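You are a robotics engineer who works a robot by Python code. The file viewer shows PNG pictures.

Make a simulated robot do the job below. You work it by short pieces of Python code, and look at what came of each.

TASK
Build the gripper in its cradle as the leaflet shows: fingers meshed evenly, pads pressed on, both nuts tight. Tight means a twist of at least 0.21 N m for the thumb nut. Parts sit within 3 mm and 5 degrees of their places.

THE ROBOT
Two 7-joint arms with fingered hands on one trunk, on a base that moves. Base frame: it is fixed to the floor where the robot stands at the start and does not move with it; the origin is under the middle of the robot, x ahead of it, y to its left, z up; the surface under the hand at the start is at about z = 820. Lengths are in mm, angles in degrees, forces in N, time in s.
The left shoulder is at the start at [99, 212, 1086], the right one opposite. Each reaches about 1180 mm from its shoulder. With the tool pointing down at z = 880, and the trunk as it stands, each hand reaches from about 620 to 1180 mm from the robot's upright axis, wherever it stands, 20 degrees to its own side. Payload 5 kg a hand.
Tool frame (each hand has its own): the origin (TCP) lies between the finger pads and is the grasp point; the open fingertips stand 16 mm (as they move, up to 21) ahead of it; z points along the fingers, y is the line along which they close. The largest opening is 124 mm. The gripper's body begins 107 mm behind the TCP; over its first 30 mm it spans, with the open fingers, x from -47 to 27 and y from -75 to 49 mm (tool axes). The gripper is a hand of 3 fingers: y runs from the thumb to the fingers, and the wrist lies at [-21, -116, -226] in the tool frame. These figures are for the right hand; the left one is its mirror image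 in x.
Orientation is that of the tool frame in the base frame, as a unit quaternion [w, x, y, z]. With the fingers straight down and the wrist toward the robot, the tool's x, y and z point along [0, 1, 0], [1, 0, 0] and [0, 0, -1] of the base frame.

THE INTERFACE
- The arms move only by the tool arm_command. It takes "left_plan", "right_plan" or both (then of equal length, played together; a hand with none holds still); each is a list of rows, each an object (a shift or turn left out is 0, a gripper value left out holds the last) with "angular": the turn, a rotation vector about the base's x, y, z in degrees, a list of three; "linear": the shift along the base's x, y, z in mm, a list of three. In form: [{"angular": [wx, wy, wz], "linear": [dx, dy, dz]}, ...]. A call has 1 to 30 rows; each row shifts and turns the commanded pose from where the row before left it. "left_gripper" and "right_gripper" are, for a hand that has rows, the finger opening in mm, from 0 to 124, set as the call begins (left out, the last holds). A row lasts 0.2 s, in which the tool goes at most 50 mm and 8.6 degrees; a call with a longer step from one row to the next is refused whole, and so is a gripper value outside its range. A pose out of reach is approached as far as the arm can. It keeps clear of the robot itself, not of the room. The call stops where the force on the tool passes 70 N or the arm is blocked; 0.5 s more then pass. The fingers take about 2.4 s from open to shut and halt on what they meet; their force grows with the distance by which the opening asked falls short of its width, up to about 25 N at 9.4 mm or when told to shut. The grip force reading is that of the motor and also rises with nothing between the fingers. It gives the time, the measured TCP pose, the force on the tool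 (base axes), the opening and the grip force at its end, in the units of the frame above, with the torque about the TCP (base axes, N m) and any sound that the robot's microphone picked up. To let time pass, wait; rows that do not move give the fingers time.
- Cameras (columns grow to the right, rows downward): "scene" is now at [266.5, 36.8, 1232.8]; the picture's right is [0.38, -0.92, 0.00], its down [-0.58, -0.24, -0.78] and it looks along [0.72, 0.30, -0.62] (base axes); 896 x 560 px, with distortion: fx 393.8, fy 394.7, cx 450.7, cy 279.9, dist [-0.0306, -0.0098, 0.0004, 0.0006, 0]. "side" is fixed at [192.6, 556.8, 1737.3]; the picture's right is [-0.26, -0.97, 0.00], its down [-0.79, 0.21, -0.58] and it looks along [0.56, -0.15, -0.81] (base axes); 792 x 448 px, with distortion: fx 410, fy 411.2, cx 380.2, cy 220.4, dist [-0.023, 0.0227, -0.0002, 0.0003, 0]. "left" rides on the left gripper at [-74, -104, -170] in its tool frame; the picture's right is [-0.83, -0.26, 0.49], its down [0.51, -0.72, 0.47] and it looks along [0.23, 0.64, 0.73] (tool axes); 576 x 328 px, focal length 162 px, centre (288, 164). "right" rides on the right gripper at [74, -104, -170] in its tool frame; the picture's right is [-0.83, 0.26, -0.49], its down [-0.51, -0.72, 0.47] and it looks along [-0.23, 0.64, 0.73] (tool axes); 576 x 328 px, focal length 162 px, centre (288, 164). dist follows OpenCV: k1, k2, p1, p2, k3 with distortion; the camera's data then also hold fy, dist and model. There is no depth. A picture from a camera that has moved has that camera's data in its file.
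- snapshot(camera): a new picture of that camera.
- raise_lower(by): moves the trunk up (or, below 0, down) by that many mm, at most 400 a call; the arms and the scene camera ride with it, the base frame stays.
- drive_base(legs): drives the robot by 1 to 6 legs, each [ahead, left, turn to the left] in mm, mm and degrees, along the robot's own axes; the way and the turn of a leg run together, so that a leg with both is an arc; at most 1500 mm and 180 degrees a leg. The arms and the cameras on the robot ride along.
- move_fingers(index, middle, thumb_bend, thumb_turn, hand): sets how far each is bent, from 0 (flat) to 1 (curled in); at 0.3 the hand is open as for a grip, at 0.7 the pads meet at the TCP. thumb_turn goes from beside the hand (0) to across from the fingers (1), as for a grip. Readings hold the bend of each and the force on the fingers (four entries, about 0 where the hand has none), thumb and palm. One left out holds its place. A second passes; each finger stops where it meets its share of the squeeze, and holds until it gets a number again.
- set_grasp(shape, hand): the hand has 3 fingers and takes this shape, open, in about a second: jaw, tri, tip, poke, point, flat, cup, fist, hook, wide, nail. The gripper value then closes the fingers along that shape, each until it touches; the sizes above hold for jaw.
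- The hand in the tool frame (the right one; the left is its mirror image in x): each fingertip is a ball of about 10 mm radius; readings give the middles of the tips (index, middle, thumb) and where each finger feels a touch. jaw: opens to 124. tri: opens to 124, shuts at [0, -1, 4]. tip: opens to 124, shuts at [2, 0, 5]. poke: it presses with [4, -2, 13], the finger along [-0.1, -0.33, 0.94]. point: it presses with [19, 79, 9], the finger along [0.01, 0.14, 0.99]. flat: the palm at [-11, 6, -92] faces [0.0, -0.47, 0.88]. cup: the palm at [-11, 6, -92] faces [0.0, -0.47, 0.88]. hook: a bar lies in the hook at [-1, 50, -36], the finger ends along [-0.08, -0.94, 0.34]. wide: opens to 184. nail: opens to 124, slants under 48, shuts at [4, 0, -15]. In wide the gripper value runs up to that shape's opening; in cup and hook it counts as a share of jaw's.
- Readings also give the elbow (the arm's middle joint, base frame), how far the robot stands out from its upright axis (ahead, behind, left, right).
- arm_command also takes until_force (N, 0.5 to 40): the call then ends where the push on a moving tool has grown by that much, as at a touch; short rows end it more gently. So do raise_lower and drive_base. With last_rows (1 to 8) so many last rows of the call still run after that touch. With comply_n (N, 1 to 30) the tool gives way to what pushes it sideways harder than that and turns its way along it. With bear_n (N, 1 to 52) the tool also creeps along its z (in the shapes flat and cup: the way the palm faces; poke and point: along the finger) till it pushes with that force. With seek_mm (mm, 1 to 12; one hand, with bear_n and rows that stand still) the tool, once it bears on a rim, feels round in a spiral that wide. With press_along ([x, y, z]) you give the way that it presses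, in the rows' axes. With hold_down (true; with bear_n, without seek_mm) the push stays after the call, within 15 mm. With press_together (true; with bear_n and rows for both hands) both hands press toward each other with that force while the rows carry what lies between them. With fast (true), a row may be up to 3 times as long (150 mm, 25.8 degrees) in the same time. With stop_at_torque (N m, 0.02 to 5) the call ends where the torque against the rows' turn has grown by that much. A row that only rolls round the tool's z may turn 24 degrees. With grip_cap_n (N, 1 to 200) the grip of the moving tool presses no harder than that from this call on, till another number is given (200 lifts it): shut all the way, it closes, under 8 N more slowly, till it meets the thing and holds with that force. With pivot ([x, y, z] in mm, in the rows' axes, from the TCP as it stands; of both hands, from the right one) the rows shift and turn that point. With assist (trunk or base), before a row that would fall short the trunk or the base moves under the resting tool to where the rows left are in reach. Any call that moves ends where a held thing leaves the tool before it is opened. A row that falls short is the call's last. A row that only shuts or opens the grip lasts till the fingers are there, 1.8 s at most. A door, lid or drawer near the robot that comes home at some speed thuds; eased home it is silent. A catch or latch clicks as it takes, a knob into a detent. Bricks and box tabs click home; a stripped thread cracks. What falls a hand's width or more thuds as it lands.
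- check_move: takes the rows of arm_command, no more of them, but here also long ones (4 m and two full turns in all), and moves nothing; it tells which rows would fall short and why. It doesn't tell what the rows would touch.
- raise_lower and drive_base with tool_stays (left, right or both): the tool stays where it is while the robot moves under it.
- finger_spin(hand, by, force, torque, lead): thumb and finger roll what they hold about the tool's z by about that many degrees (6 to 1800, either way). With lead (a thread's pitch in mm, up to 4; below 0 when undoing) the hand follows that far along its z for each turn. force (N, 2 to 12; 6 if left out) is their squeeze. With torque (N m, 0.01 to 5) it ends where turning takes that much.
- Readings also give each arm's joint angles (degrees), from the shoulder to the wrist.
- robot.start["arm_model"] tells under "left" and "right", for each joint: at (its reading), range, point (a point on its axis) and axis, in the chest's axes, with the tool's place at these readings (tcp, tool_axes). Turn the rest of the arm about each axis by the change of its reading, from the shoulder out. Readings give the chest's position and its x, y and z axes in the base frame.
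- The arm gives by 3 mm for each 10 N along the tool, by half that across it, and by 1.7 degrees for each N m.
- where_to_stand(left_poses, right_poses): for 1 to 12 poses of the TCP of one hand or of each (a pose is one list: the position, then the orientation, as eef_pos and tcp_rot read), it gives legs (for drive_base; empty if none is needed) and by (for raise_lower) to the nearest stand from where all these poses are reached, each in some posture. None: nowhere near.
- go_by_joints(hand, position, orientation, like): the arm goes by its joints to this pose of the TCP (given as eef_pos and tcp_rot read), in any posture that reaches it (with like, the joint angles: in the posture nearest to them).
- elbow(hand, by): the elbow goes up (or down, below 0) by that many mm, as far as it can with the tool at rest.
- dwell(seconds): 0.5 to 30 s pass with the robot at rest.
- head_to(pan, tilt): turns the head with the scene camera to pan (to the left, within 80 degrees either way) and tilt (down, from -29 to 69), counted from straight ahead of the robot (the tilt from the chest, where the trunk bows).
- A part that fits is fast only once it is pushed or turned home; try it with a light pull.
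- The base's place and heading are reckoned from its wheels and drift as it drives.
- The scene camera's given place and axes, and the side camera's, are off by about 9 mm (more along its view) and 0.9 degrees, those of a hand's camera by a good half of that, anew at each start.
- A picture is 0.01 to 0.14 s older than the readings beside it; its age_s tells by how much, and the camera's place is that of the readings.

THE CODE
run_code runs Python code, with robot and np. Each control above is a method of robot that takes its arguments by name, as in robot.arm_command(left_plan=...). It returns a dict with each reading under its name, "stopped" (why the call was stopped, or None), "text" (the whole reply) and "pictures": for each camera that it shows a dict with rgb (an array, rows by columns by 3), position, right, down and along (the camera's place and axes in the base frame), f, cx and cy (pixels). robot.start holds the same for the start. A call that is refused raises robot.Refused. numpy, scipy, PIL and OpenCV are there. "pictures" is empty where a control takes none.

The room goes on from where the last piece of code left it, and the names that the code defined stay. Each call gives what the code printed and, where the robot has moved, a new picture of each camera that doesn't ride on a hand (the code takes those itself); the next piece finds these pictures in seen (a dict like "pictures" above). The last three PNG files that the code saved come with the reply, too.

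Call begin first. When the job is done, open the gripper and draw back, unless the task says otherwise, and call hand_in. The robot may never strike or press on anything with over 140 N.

Request:
begin()

```text
The code runs in /workdir/runs/start0.
t: 0.0
left_eef_pos: [445.0, 643.1, 1158.5]
left_tcp_rot: [0.0, 0.707, 0.707, 0.0]
left_force: [0.9, 0.5, -0.6]
left_ft_torque: [0.01, 0.02, 0.02]
left_width: 123.4
left_grasp_force: 0.0
left_shape: jaw
left_bend: [0.3, 0.3, 0.3, 0.97]
left_finger forces: [0.0, 0.0, 0.0, 0.0, 0.1, 0.0]
left_fingertips: [[-9.1, 71.0, 4.3], [15.7, 70.7, 5.2], [0.1, -71.6, 1.8]]
left_joint angles: [26.1, 76.6, 68.0, 109.6, 87.9, -111.9, 7.7]
left_elbow: [100.1, 683.5, 1006.9]
right_eef_pos: [701.1, 29.0, 1131.4]
right_tcp_rot: [0.0, 0.707, 0.707, 0.0]
right_force: [-0.7, 0.5, -0.2]
right_ft_torque: [-0.03, -0.01, 0.02]
right_width: 123.6
right_grasp_force: 0.1
right_shape: jaw
right_bend: [0.3, 0.3, 0.3, 0.97]
right_finger forces: [0.0, 0.0, 0.0, 0.1, 0.0, 0.1]
right_fingertips: [[9.1, 71.0, 4.2], [-16.4, 72.1, 5.0], [0.0, -71.9, 1.5]]
right_joint angles: [127.6, 22.0, -56.3, 108.2, 61.8, -115.2, 69.8]
right_elbow: [554.8, -359.1, 1116.1]
trunk travel left (down, up): [-275.0, 288.0]
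robot x, y, heading: [1.1, -2.7, -0.0]
stands out: [797.0, 297.0, 773.0, 450.0]
chest position: [83.1, 0.2, 1098.2]
chest axes: [[0.8074, 0.0, -0.59], [0.0, 1.0, 0.0], [0.59, 0.0, 0.8074]]
head pan, tilt: [22.5, 38.5]
at 0 s; pictures: scene, side
```

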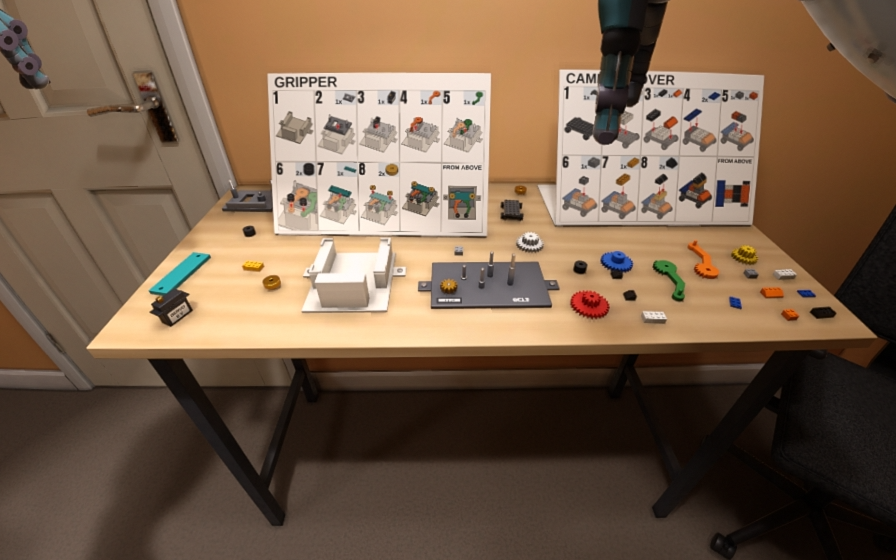

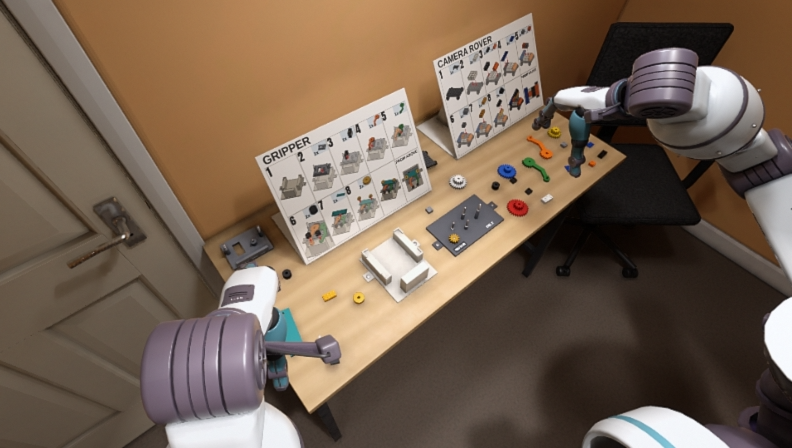

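```python
import numpy as np, cv2, json, os
from PIL import Image
print(os.getcwd(), os.listdir('.'))
st=robot.start
print(st.keys())
for k,v in st['pictures'].items():
    print(k,{a:(b if a!='rgb' else b.shape) for a,b in v.items()})
print(st['arm_model'])
def save(img,name,scale=1,crop=None):
    im=img
    if crop is not None:
        x0,y0,x1,y1=crop; im=im[y0:y1,x0:x1]
    if scale!=1: im=cv2.resize(im,None,fx=scale,fy=scale,interpolation=cv2.INTER_CUBIC)
    Image.fromarray(im).save(name)
s=st['pictures']['scene']['rgb']
save(s,'a.png',5,(260,65,500,245))
save(s,'b.png',4,(130,170,470,340))
save(s,'c.png',4,(480,170,850,340))
```

```text
/workdir/runs/start0 ['now.json', '.link', '.new', '.mark', '.shown', 'printed.txt', 'pics']
dict_keys(['stopped', 'text', 't', 'left_eef_pos', 'left_tcp_rot', 'left_force', 'left_ft_torque', 'left_width', 'left_grasp_force', 'left_shape', 'left_bend', 'left_finger forces', 'left_fingertips', 'left_joint angles', 'left_elbow', 'right_eef_pos', 'right_tcp_rot', 'right_force', 'right_ft_torque', 'right_width', 'right_grasp_force', 'right_shape', 'right_bend', 'right_finger forces', 'right_fingertips', 'right_joint angles', 'right_elbow', 'trunk travel left (down, up)', 'robot x, y, heading', 'stands out', 'chest position', 'chest axes', 'head pan, tilt', 'pictures', 'arm_model'])
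scene {'position': array([ 266.5,   36.8, 1232.8]), 'right': array([ 0.3831, -0.9237,  0.    ]), 'down': array([-0.5751, -0.2385, -0.7826]), 'along': array([ 0.7229,  0.2998, -0.6225]), 'f': 393.8, 'cx': 450.7, 'cy': 279.9, 'fy': 394.7, 'dist': array([-0.0306, -0.0098,  0.0004,  0.0006,  0.    ]), 'model': 'radial', 'age_s': 0.035, 'rgb': (560, 896, 3)}
right {'position': array([ 598. ,  103.6, 1302.1]), 'right': array([ 0.2611, -0.8304,  0.4922]), 'down': array([-0.7222, -0.5064, -0.4713]), 'along': array([ 0.6405, -0.2323, -0.732 ]), 'f': 162.5, 'cx': 288.0, 'cy': 164.0, 'age_s': 0.046, 'rgb': (328, 576, 3)}
left {'position': array([ 342.5,  571.6, 1328.7]), 'right': array([-0.2609, -0.8301, -0.4928]), 'down': array([-0.721 ,  0.5071, -0.4723]), 'along': array([ 0.642 ,  0.2321, -0.7308]), 'f': 162.5, 'cx': 288.0, 'cy': 164.0, 'age_s': 0.046, 'rgb': (328, 576, 3)}
side {'position': array([ 192.6,  556.8, 1737.3]), 'right': array([-0.2591, -0.9659,  0.    ]), 'down': array([-0.7855,  0.2107, -0.5819]), 'along': array([ 0.5621, -0.1508, -0.8132]), 'f': 410.0, 'cx': 380.2, 'cy': 220.4, 'fy': 411.2, 'dist': array([-0.023 ,  0.0227, -0.0002,  0.0003,  0.    ]), 'model': 'radial', 'age_s': 0.031, 'rgb': (448, 792, 3)}
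{'left': {'at': [26.1, 76.62, 67.96, 109.65, 87.88, -111.88, 7.75], 'range': [[-66.0, 170.0], [-23.0, 147.0], [-147.0, 147.0], [2.0, 144.0], [-164.0, 164.0], [-115.0, 115.0], [-172.0, 172.0]], 'point': [[20.0, 127.9, 0.0], [20.0, 211.7, 0.0], [34.6, 351.4, -29.8], [66.5, 684.8, -64.4], [56.5, 702.7, 80.0], [29.4, 665.1, 376.6], [82.0, 665.1, 360.7]], 'axis': [[0.0, -1.0, 0.0], [0.8981, 0.0, 0.4399], [-0.1018, -0.9729, 0.2078], [0.993, -0.0868, 0.0798], [0.0903, 0.1251, -0.988], [-0.039, -0.9909, -0.129], [-0.9571, 0.0, 0.2897]], 'slides': [False, False, False, False, False, False, False], 'tcp': [255.9, 643.7, 262.9], 'tool_axes': [[0.0, 1.0, 0.0], [0.8074, 0.0, 0.59], [0.59, 0.0, -0.8074]]}, 'right': {'at': [127.57, 22.01, -56.28, 108.16, 61.76, -115.16, 69.82], 'range': [[-66.0, 170.0], [-23.0, 147.0], [-147.0, 147.0], [2.0, 144.0], [-164.0, 164.0], [-115.0, 115.0], [-172.0, 172.0]], 'point': [[20.0, -128.0, 0.0], [20.0, -211.7, 0.0], [125.5, -265.5, 81.1], [368.3, -363.4, 293.0], [347.7, -247.5, 379.1], [252.8, 7.6, 506.0], [305.5, 7.6, 490.0]], 'axis': [[0.0, -1.0, 0.0], [0.6097, 0.0, -0.7926], [0.7349, -0.3748, 0.5652], [-0.672, -0.5147, 0.5324], [-0.3159, 0.8495, 0.4226], [0.272, -0.3456, 0.8981], [0.957, -0.0004, -0.29]], 'slides': [False, False, False, False, False, False, False], 'tcp': [479.3, 28.9, 392.2], 'tool_axes': [[0.0006, 1.0, 0.0006], [0.8076, -0.0008, 0.5898], [0.5898, 0.0001, -0.8076]]}}
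at 0 s; pictures: a.png, b.png, c.png
```

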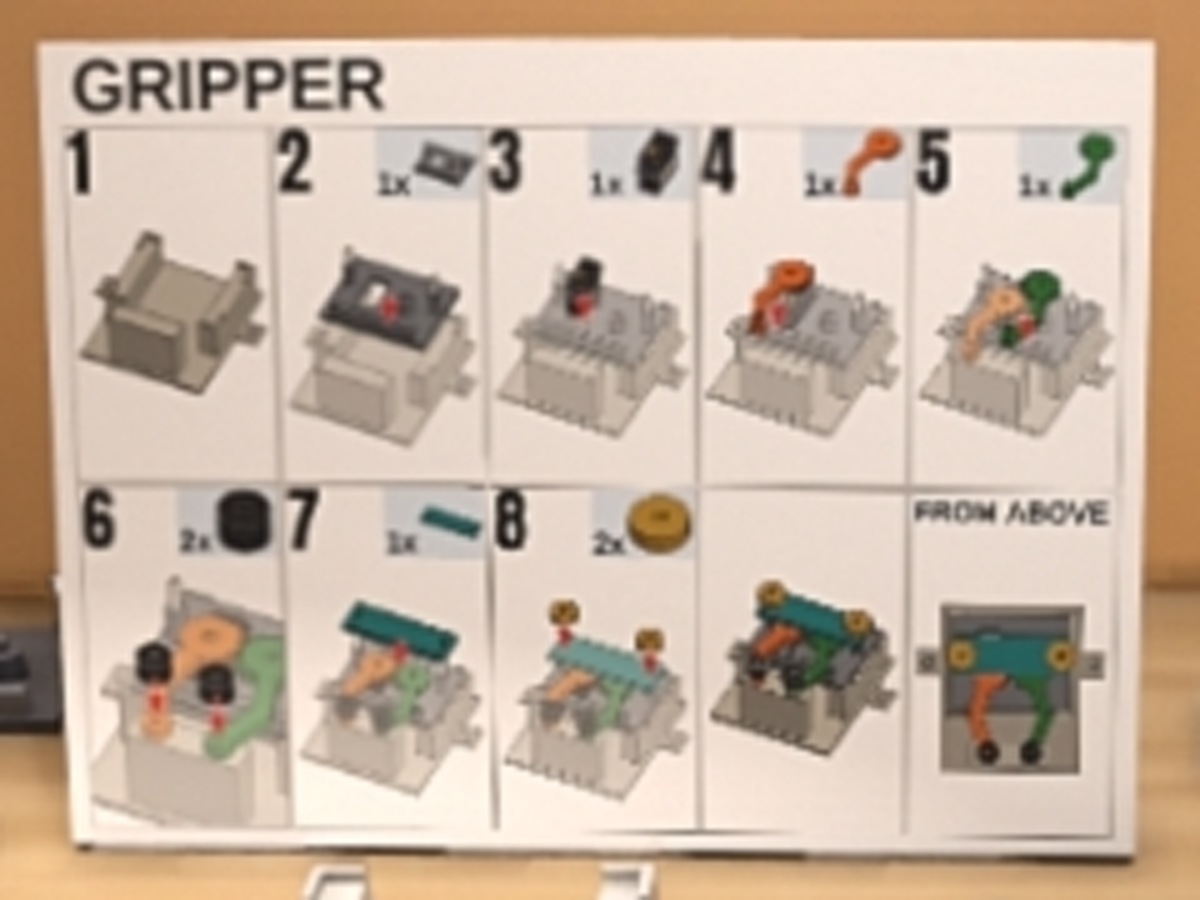

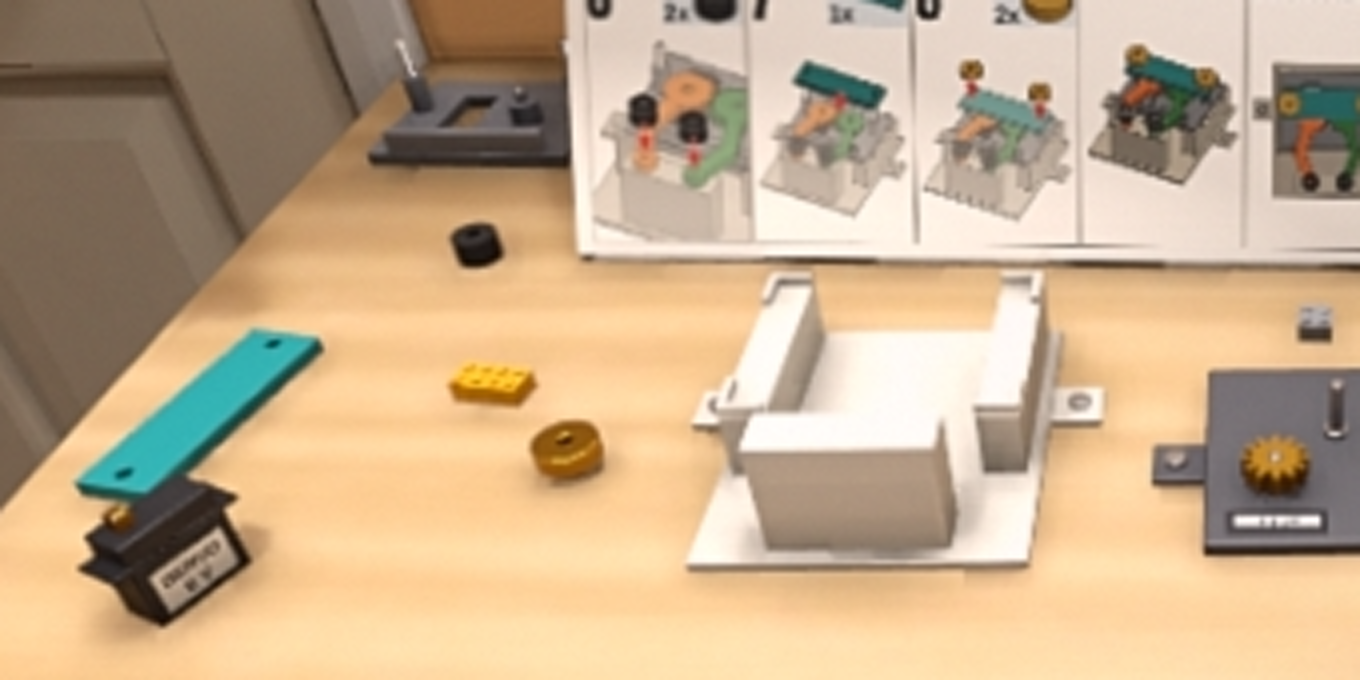

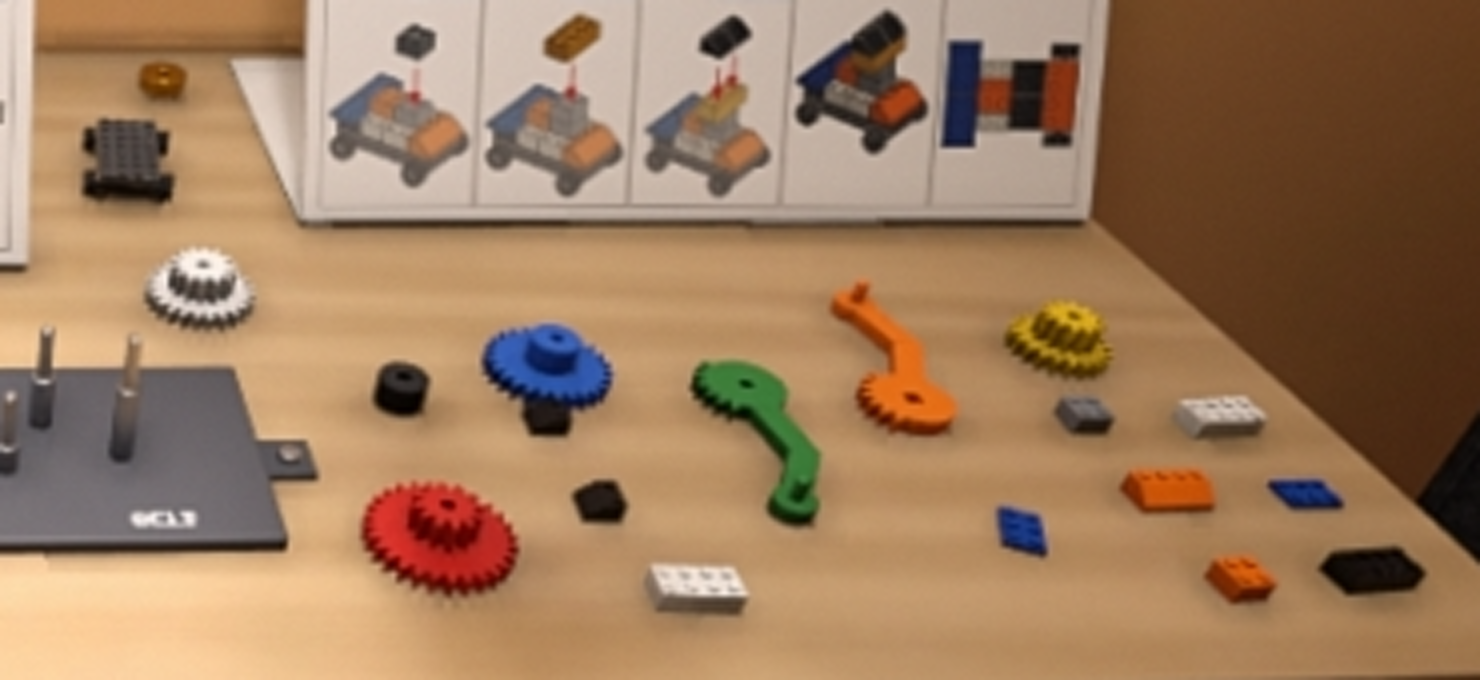

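```python
from scipy.spatial.transform import Rotation as Rot
np.set_printoptions(precision=2,suppress=True,linewidth=160)
def Kd(p):
    K=np.array([[p['f'],0,p['cx']],[0,p.get('fy',p['f']),p['cy']],[0,0,1.]])
    return K,np.array(p.get('dist',np.zeros(5)),float)
def Rc(p): return np.array([p['right'],p['down'],p['along']],float).T
def ray(p,u,v):
    K,d=Kd(p)
    n=cv2.undistortPoints(np.array([[[u,v]]],float),K,d)[0,0]
    r=Rc(p)@np.array([n[0],n[1],1.]); return r/np.linalg.norm(r)
def onz(p,u,v,z=820):
    r=ray(p,u,v); o=np.array(p['position'],float)
    return o+r*(z-o[2])/r[2]
def proj(p,X):
    X=np.atleast_2d(np.array(X,float)); K,d=Kd(p)
    Xc=(X-np.array(p['position']))@Rc(p)
    uv,_=cv2.projectPoints(Xc,np.zeros(3),np.zeros(3),K,d)
    return uv[:,0,:]
def tri(obs):
    A=np.zeros((3,3));b=np.zeros(3)
    for p,u,v in obs:
        r=ray(p,u,v);M=np.eye(3)-np.outer(r,r);A+=M;b+=M@np.array(p['position'])
    X=np.linalg.solve(A,b)
    return X,[np.round(proj(p,X)[0]-[u,v],1) for p,u,v in obs]
S=st['pictures']['scene'];D=st['pictures']['side']
pts={'tblFL':(87,348),'tblFR':(877,339),'tblBL':(229,186),'cradle_FL':(302,311),'cradle_FR':(387,311),'cradle_BR':(396,253),'servo':(173,320),'tealA':(161,289),'tealB':(198,257),'nut1':(272,286),'pad1':(249,233),'plateFL':(222,211),'nut2':(520,191),'pad2':(580,269),'green':(666,267),'orange':(708,271),'leafL':(275,235),'leafR':(487,236),'leaf2L':(555,225),'leaf2R':(752,225)}
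for k,(u,v) in pts.items(): print(k,onz(S,u,v))
print(tri([(S,272,281),(D,359,297)]))
print(tri([(S,249,230),(D,287,273)]))
print(tri([(S,580,266),(D,495,185)]))
print(tri([(S,268,73),(D,256,157)]))
print(tri([(S,491,73),(D,404,88)]))
save(D['rgb'],'a.png',5,(200,180,460,360))
save(st['pictures']['left']['rgb'],'b.png',2)
save(st['pictures']['right']['rgb'],'c.png',2)
```

```text
tblFL [402.52 656.81 820.  ]
tblFR [ 859.11 -404.42  820.  ]
tblBL [878.67 879.54 820.  ]
cradle_FL [587.32 417.75 820.  ]
cradle_FR [637.83 296.58 820.  ]
cradle_BR [780.68 359.23 820.  ]
servo [494.02 588.36 820.  ]
tealA [537.97 673.89 820.  ]
tealB [629.73 693.27 820.  ]
nut1 [616.98 504.16 820.  ]
pad1 [730.26 666.83 820.  ]
plateFL [777.62 792.89 820.  ]
nut2 [1118.81  213.44  820.  ]
pad2 [860.85  38.35 820.  ]
green [ 926.18 -103.01  820.  ]
orange [ 942.65 -172.8   820.  ]
leafL [744.28 612.23 820.  ]
leafR [900.46 222.74 820.  ]
leaf2L [994.13 107.43 820.  ]
leaf2R [1158.9  -277.32  820.  ]
(array([613.49, 496.33, 834.86]), [array([-0.3,  0.3]), array([ 0. , -0.4])])
(array([723.01, 654.55, 833.46]), [array([-0.2,  0.2]), array([ 0. , -0.2])])
(array([849.51,  38.58, 835.53]), [array([ 0.8, -0.7]), array([-0.3,  0.5])])
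(array([ 876.15,  656.16, 1087.17]), [array([ 0.5, -0.5]), array([-0.2,  0.5])])
(array([1025.33,  271.31, 1085.64]), [array([ 0.4, -0.5]), array([-0.2,  0.3])])
at 0 s; pictures: a.png, b.png, c.png
```

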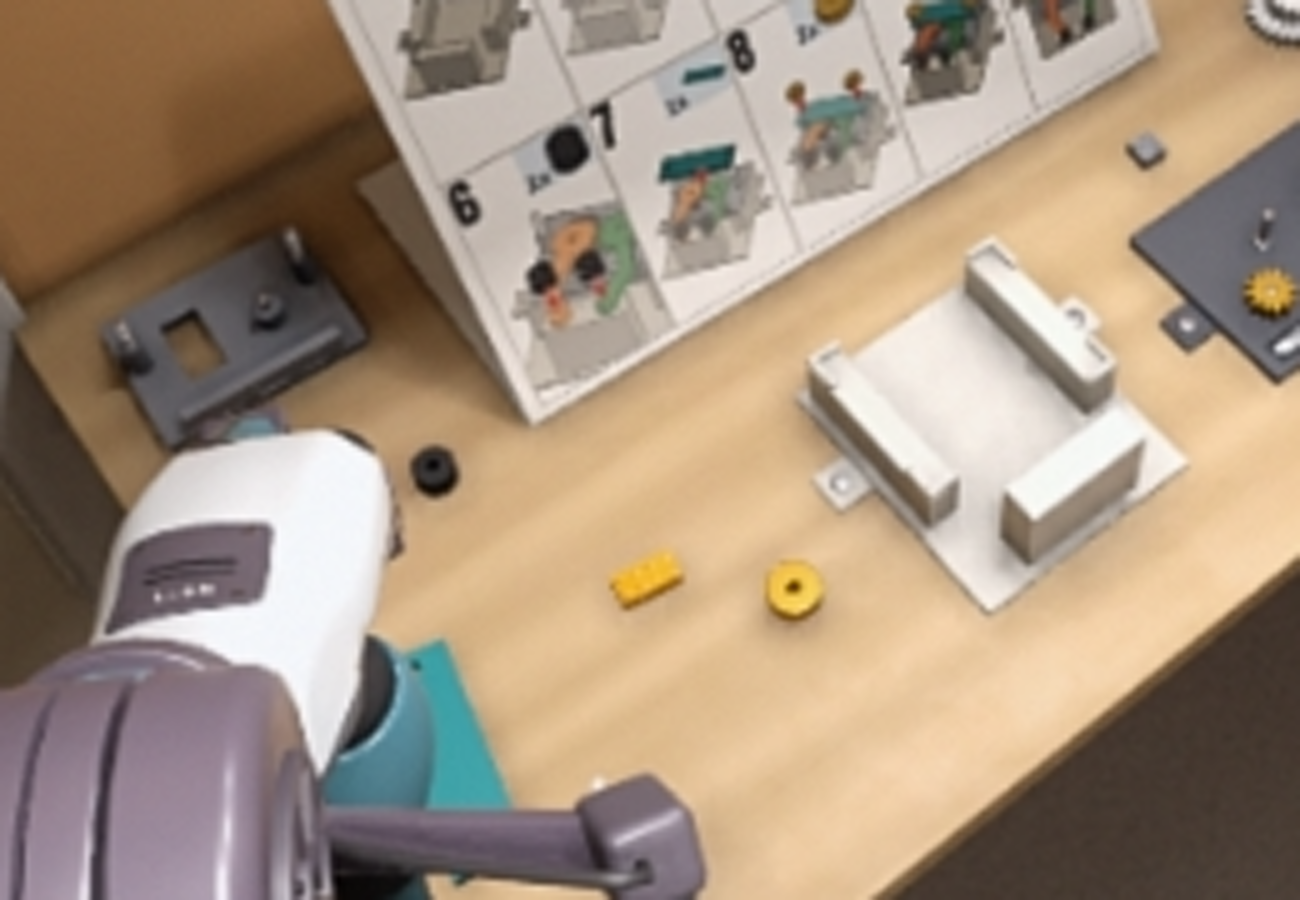

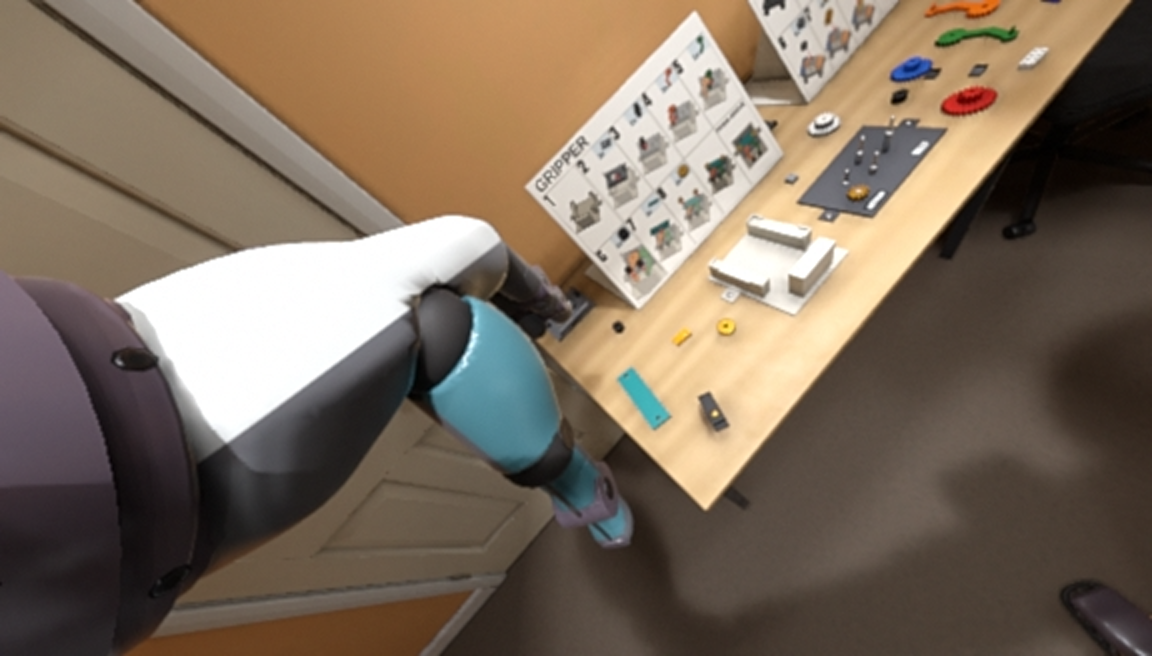

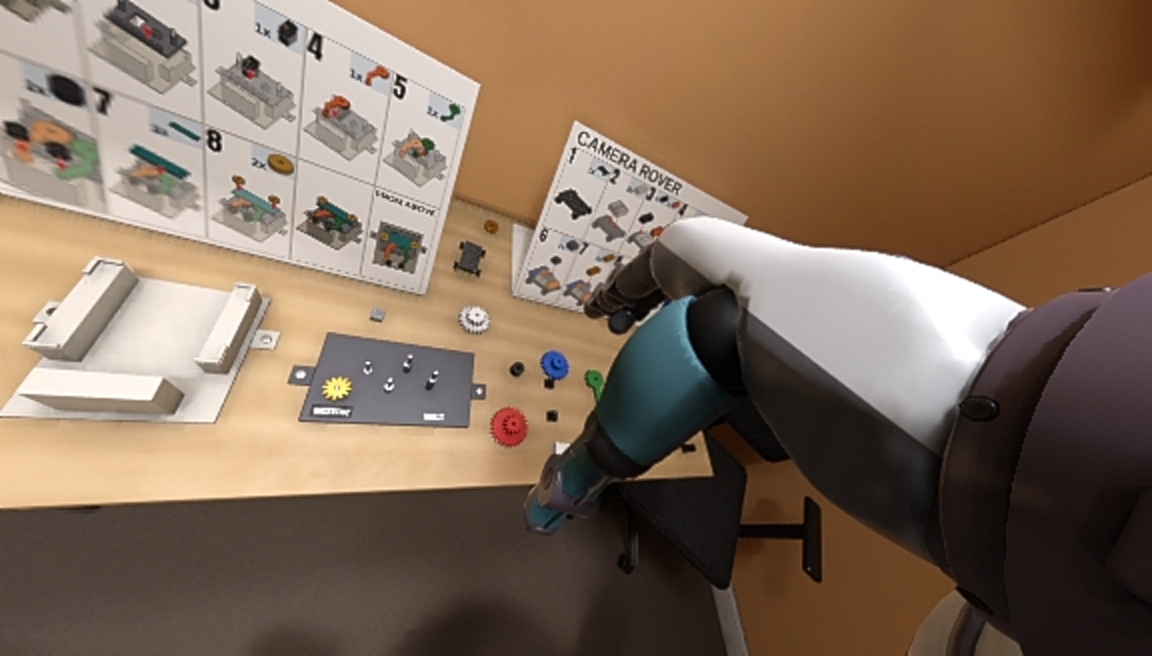

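```python
r=robot.head_to(pan=75,tilt=35)
print(r['text']); print(r['pictures'].keys())
p=robot.snapshot(camera='scene'); print(p.keys())
save(p['pictures']['scene']['rgb'],'a.png')
r=robot.head_to(pan=-50,tilt=45)
p=robot.snapshot(camera='scene')
save(p['pictures']['scene']['rgb'],'b.png')
r=robot.head_to(pan=22,tilt=69)
```

```text
t: 1.6
left_eef_pos: [445.0, 643.1, 1158.5]
left_tcp_rot: [0.0, 0.707, 0.707, 0.0]
left_force: [0.4, -0.5, -0.4]
left_ft_torque: [0.0, 0.01, 0.02]
left_width: 123.4
left_grasp_force: 0.0
left_shape: jaw
left_bend: [0.3, 0.3, 0.3, 0.97]
left_finger forces: [0.0, 0.0, 0.1, 0.0, 0.0, 0.0]
left_fingertips: [[-9.1, 71.0, 4.3], [15.7, 70.7, 5.2], [0.1, -71.6, 1.8]]
left_joint angles: [26.1, 76.6, 68.0, 109.6, 87.9, -111.9, 7.8]
left_elbow: [100.1, 683.5, 1006.9]
right_eef_pos: [701.1, 29.0, 1131.4]
right_tcp_rot: [0.0, 0.707, 0.707, 0.0]
right_force: [0.4, 1.0, 0.3]
right_ft_torque: [0.0, -0.03, 0.01]
right_width: 123.6
right_grasp_force: 0.1
right_shape: jaw
right_bend: [0.3, 0.3, 0.3, 0.97]
right_finger forces: [0.0, 0.0, 0.0, 0.0, 0.1, 0.0]
right_fingertips: [[9.1, 71.0, 4.2], [-16.4, 72.1, 5.0], [0.0, -71.9, 1.5]]
right_joint angles: [127.6, 22.0, -56.3, 108.2, 61.8, -115.2, 69.8]
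right_elbow: [554.8, -359.1, 1116.1]
trunk travel left (down, up): [-275.0, 288.0]
robot x, y, heading: [1.1, -2.7, -0.0]
stands out: [797.0, 297.0, 773.0, 450.0]
chest position: [83.1, 0.2, 1098.2]
chest axes: [[0.8074, 0.0, -0.59], [0.0, 1.0, 0.0], [0.59, 0.0, 0.8074]]
head pan, tilt: [74.9, 35.1]
dict_keys([])
dict_keys(['stopped', 'text', 'taken', 'pictures'])
at 6 s; pictures: scene, side, a.png, b.png
```

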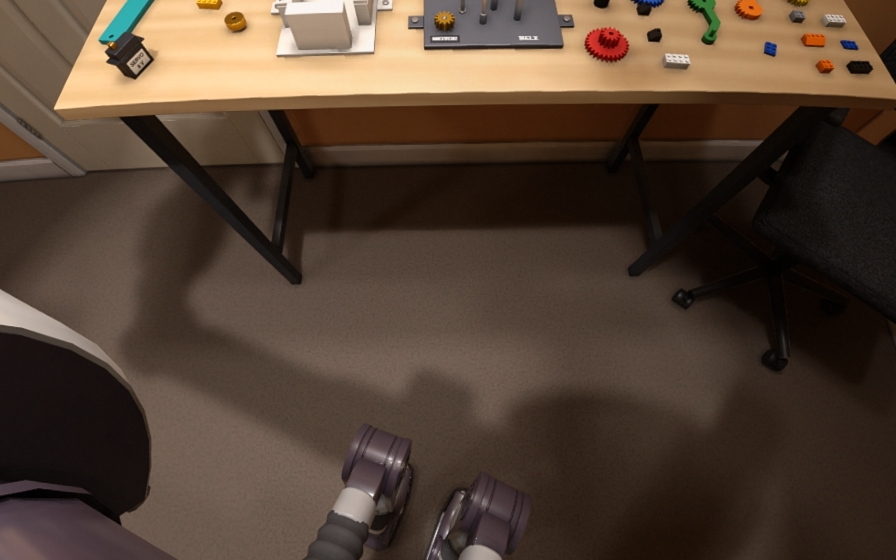

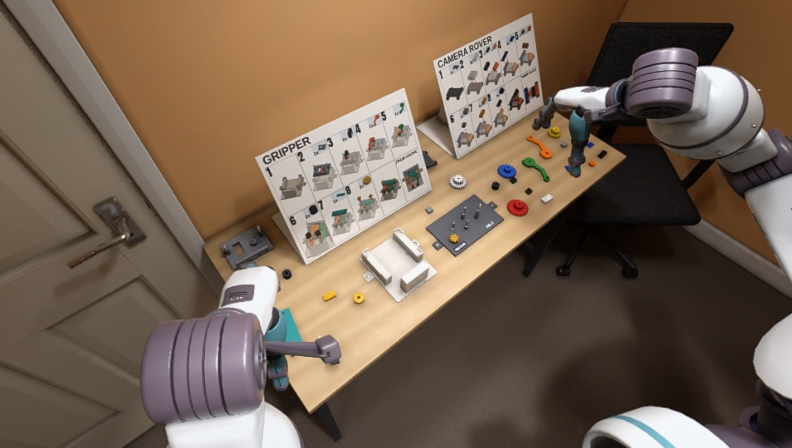

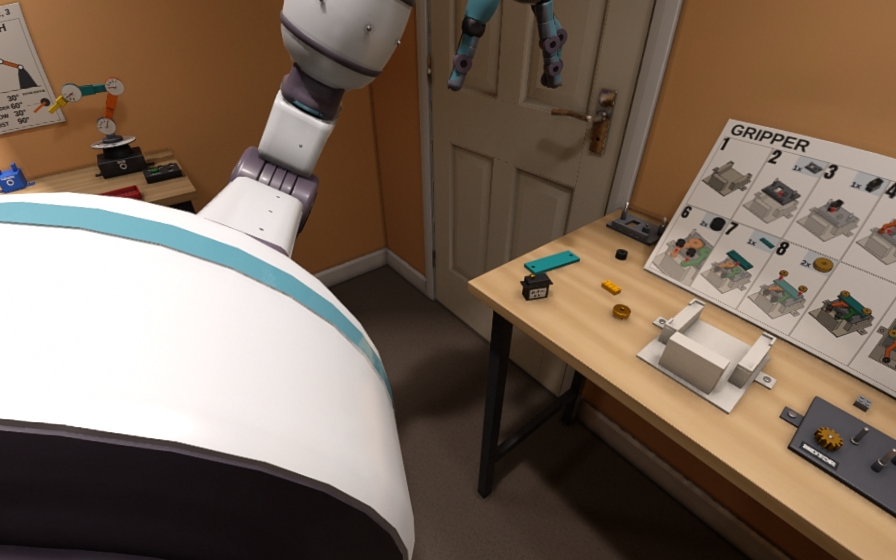

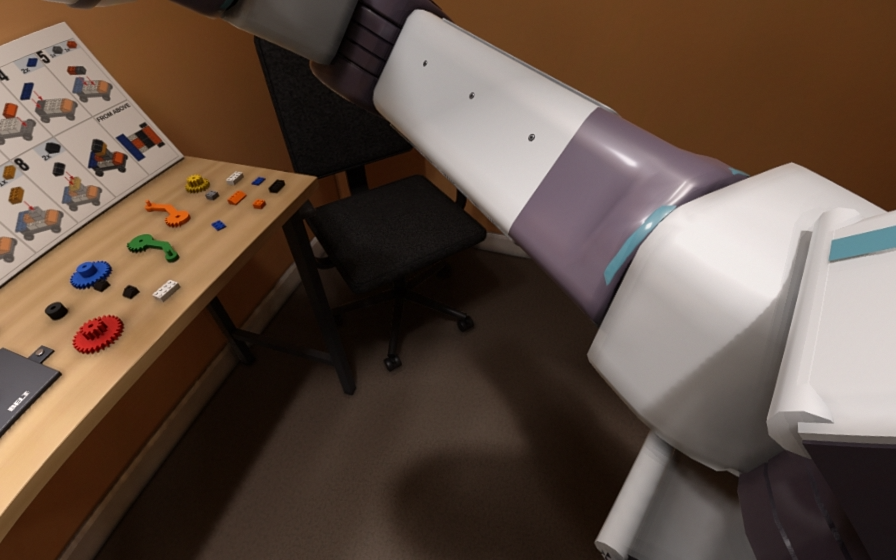

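```python
LAST={}
def upd(r):
    LAST.update({k:v for k,v in r.items() if k not in('pictures',)}); return r
def q2R(q): return Rot.from_quat([q[1],q[2],q[3],q[0]]).as_matrix()
def R2q(R):
    q=Rot.from_matrix(R).as_quat(); return [float(q[3]),float(q[0]),float(q[1]),float(q[2])]
def pose(h): return np.array(LAST[h+'_eef_pos'],float), q2R(LAST[h+'_tcp_rot'])
def snap(c):
    p=robot.snapshot(camera=c)['pictures'][c]; return p
r=upd(robot.head_to(pan=0,tilt=38))
r=upd(robot.drive_base(legs=[[0,0,23]]))
print(r['text'])
```

```text
t: 9.0
left_eef_pos: [163.8, 765.2, 1159.7]
left_tcp_rot: [0.0, 0.554, 0.833, 0.0]
left_force: [-0.2, -0.4, -0.5]
left_ft_torque: [0.02, 0.02, 0.02]
left_width: 123.7
left_grasp_force: 0.1
left_shape: jaw
left_bend: [0.3, 0.3, 0.3, 0.97]
left_finger forces: [0.1, 0.0, 0.0, 0.0, 0.0, 0.0]
left_fingertips: [[-9.1, 71.0, 4.3], [15.7, 70.7, 5.2], [0.1, -71.6, 1.8]]
left_joint angles: [26.1, 76.6, 68.0, 109.7, 87.9, -111.9, 7.8]
left_elbow: [-173.8, 671.7, 1007.6]
right_eef_pos: [636.9, 296.0, 1130.3]
right_tcp_rot: [-0.001, 0.555, 0.832, -0.001]
right_force: [-0.1, -1.0, -0.8]
right_ft_torque: [0.01, 0.01, 0.03]
right_width: 123.6
right_grasp_force: 0.1
right_shape: jaw
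right_bend: [0.3, 0.3, 0.3, 0.97]
right_finger forces: [0.1, 0.0, 0.0, 0.1, 0.0, 0.1]
right_fingertips: [[9.1, 71.0, 4.2], [-16.4, 72.1, 5.0], [0.0, -71.9, 1.5]]
right_joint angles: [127.6, 22.0, -56.3, 108.1, 61.8, -115.2, 69.8]
right_elbow: [651.5, -121.7, 1116.5]
trunk travel left (down, up): [-275.0, 288.0]
robot x, y, heading: [3.1, 1.0, 22.4]
stands out: [797.0, 297.0, 773.0, 451.0]
chest position: [77.2, 31.6, 1097.4]
chest axes: [[0.7447, 0.3113, -0.5904], [-0.3852, 0.9228, 0.0007], [0.545, 0.2269, 0.8071]]
head pan, tilt: [0.1, 37.9]
at 9 s; pictures: scene, side
```

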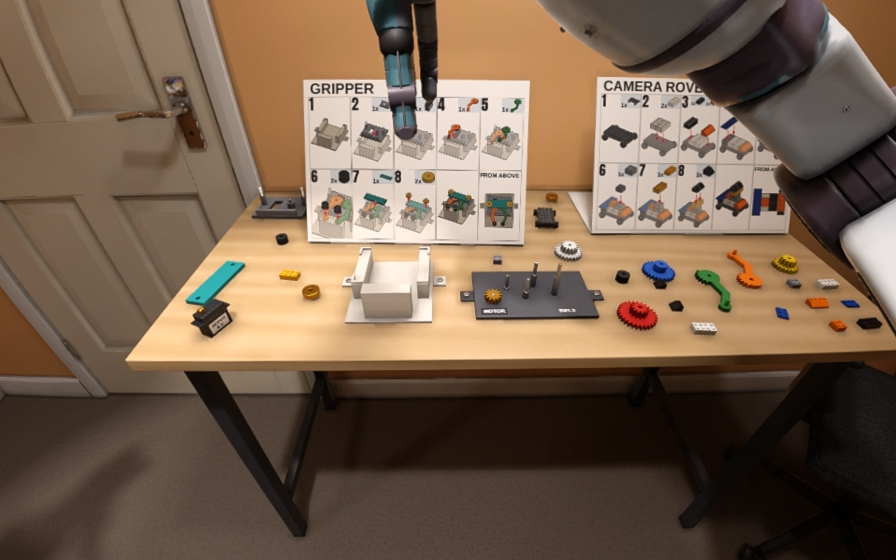

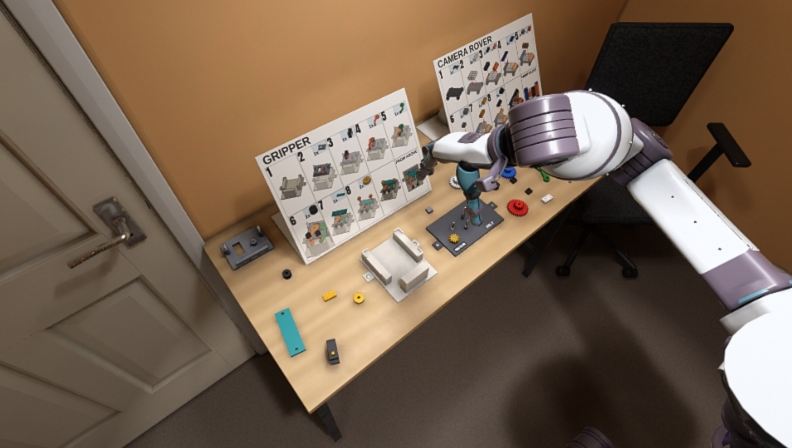

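```python
import pickle,time
TH=np.radians(22.6)
RT=Rot.from_euler('z',TH).as_matrix()   # T->base
def toT(v): return RT.T@np.array(v,float)
def toB(v): return RT@np.array(v,float)
def pose(h): return toT(LAST[h+'_eef_pos']), RT.T@q2R(LAST[h+'_tcp_rot'])
R0=np.array([[0,1,0],[1,0,0],[0,0,-1.]]).T
def Rz(a): return Rot.from_euler('z',a,degrees=True).as_matrix()
def Ry(a): return Rot.from_euler('y',a,degrees=True).as_matrix()
def Rx(a): return Rot.from_euler('x',a,degrees=True).as_matrix()
def RD(yaw=0): return Rz(yaw)@R0
def yawof(R): return np.degrees(np.arctan2(R[1,1],R[0,1]))
PICS=[]
def cvt(p,c):
    q=dict(p)
    for k in('position','right','down','along'): q[k]=toT(p[k])
    q['cam']=c
    if c in('left','right'): q['tcp']=pose(c)
    q['id']=len(PICS); PICS.append(q)
    return q
def snap(c): return cvt(robot.snapshot(camera=c)['pictures'][c],c)
def rows(p0,Ra,p1,Rb,step=40,astep=7,nmin=1):
    d=toB(np.array(p1,float)-p0); w=toB(np.degrees(Rot.from_matrix(Rb@Ra.T).as_rotvec()))
    n=int(max(nmin,np.ceil(np.linalg.norm(d)/step),np.ceil(np.linalg.norm(w)/astep)))
    return [{'linear':[float(x) for x in d/n],'angular':[float(x) for x in w/n]} for i in range(n)]
def stat(h):
    p,R=pose(h)
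    tilt=np.degrees(np.arccos(np.clip(-R[2,2],-1,1)))
    print(h,'p',p,'yaw %.1f tilt %.1f'%(yawof(R),tilt),'F',toT(LAST[h+'_force']),'T',toT(LAST[h+'_ft_torque']),'w',LAST[h+'_width'],'g',LAST[h+'_grasp_force'],'ff',LAST[h+'_finger forces'],'stop',LAST.get('stopped'))
KNOWN=set(st.keys())
def extra(r):
    for l in r['text'].split('\n'):
        if l.split(':')[0] not in KNOWN: print('   >>',l)
def cmd(h,plan,grip=None,**kw):
    a={h+'_plan':plan}
    if grip is not None: a[h+'_gripper']=float(grip)
    r=upd(robot.arm_command(**a,**kw)); extra(r); return r
def move(h,p=None,R=None,grip=None,step=40,astep=7,nmin=1,quiet=False,**kw):
    p0,Ra=pose(h)
    if p is None:p=p0
    if R is None:R=Ra
    pl=rows(p0,Ra,p,R,step,astep,nmin)
    for i in range(0,len(pl),30):
        r=cmd(h,pl[i:i+30],grip,**kw)
        if r['stopped']: break
    if not quiet: stat(h)
    return r
def chk(h,*poses):
    p0,Ra=pose(h);pl=[]
    for p,R in poses:
        pl+=rows(p0,Ra,p,R,4000,170); p0,Ra=np.array(p,float),R
    r=robot.check_move(**{h+'_plan':pl}); print(r['text']); return r
stat('left');stat('right')
chk('right',([700,-50,1130],RD(-80)),([830,-50,950],RD(-80)))
chk('left',([700,300,1130],RD(0)),([700,200,1130],RD(80)),([830,200,950],RD(80)))
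```

```text
left p [ 445.28  643.49 1159.7 ] yaw 0.1 tilt 0.0 F [-0.34 -0.29 -0.5 ] T [0.03 0.01 0.02] w 123.7 g 0.1 ff [0.1, 0.0, 0.0, 0.0, 0.0, 0.0] stop None
right p [ 701.74   28.51 1130.3 ] yaw -0.0 tilt 0.2 F [-0.48 -0.88 -0.8 ] T [0.01 0.01 0.03] w 123.6 g 0.1 ff [0.1, 0.0, 0.0, 0.1, 0.0, 0.1] stop None
every row is in reach
right fingertips at the last pose, as now bent (base frame): [[831.0, 219.0, 948.0], [810.0, 204.0, 947.0], [746.0, 334.0, 949.0]]
left hand would fall short: row 3 (row 3: the arm would meet the other arm; short by 117.0 mm and 0.0 degrees; another posture of the arm reaches the last pose; with assist the robot looks for a place from which the rows are in reach)
left fingertips at the last pose, as now bent (base frame): [[681.0, 575.0, 946.0], [657.0, 570.0, 945.0], [704.0, 433.0, 948.0]]
at 9 s; pictures: scene, side
```

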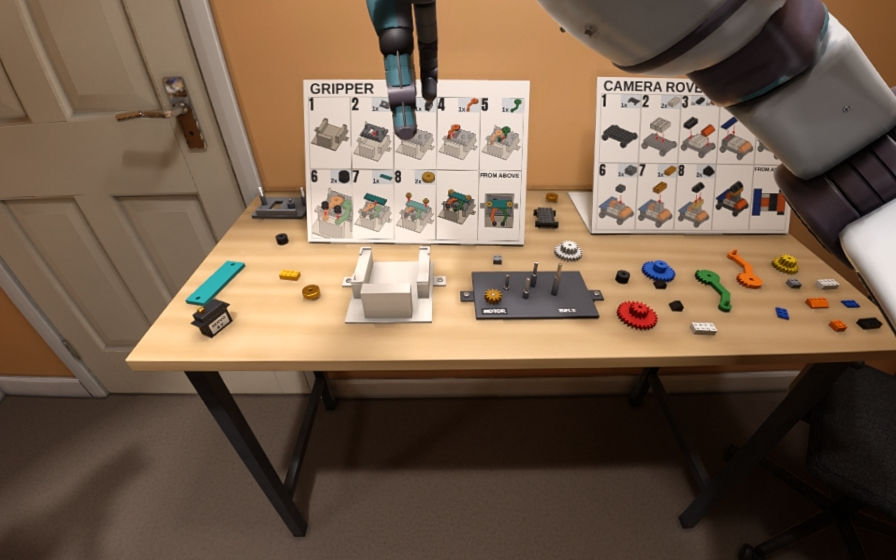

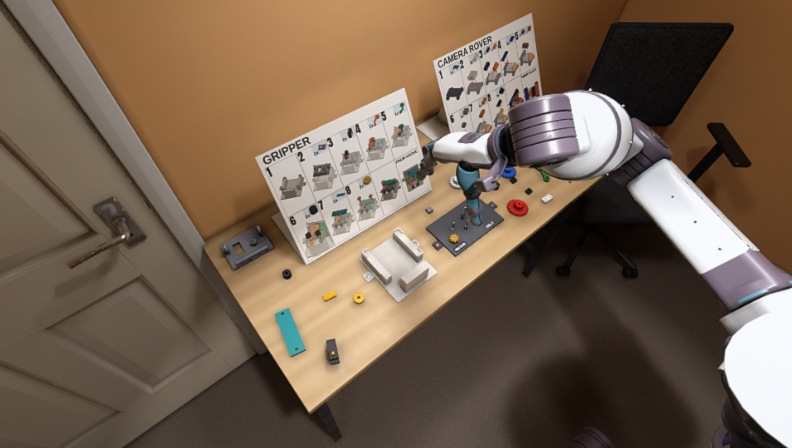

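```python
a0=snap('right'); s0=snap('scene'); d0=snap('side')
move('right',[700,-50,1130],RD(-80))
a1=snap('right')
move('right',[830,-50,950],RD(-80))
a2=snap('right')
save(a1['rgb'],'a.png',2);save(a2['rgb'],'b.png',2.5)
print(LAST['right_joint angles'],LAST['right_elbow'],LAST['chest position'])
```

```text
>> right joints allow a turn about the tool's z of: [10.0, -280.0]
right p [ 699.96  -47.33 1131.9 ] yaw -80.1 tilt 0.2 F [-0.37  0.15  1.1 ] T [-0.   -0.03 -0.02] w 123.6 g 0.0 ff [0.1, 0.0, 0.0, 0.0, 0.0, 0.0] stop None
   >> right joints allow a turn about the tool's z of: [50.0, -290.0]
right p [831.54 -52.6  949.5 ] yaw -80.1 tilt 0.2 F [ 0.39  0.16 -0.3 ] T [-0.02  0.01 -0.01] w 123.6 g 0.0 ff [0.0, 0.0, 0.0, 0.0, 0.0, 0.1] stop None
[151.4, 13.5, -117.1, 81.0, 94.0, -103.2, 138.2] [603.4, -62.6, 1271.6] [77.6, 31.8, 1096.2]
at 14 s; pictures: scene, side, a.png, b.png
```

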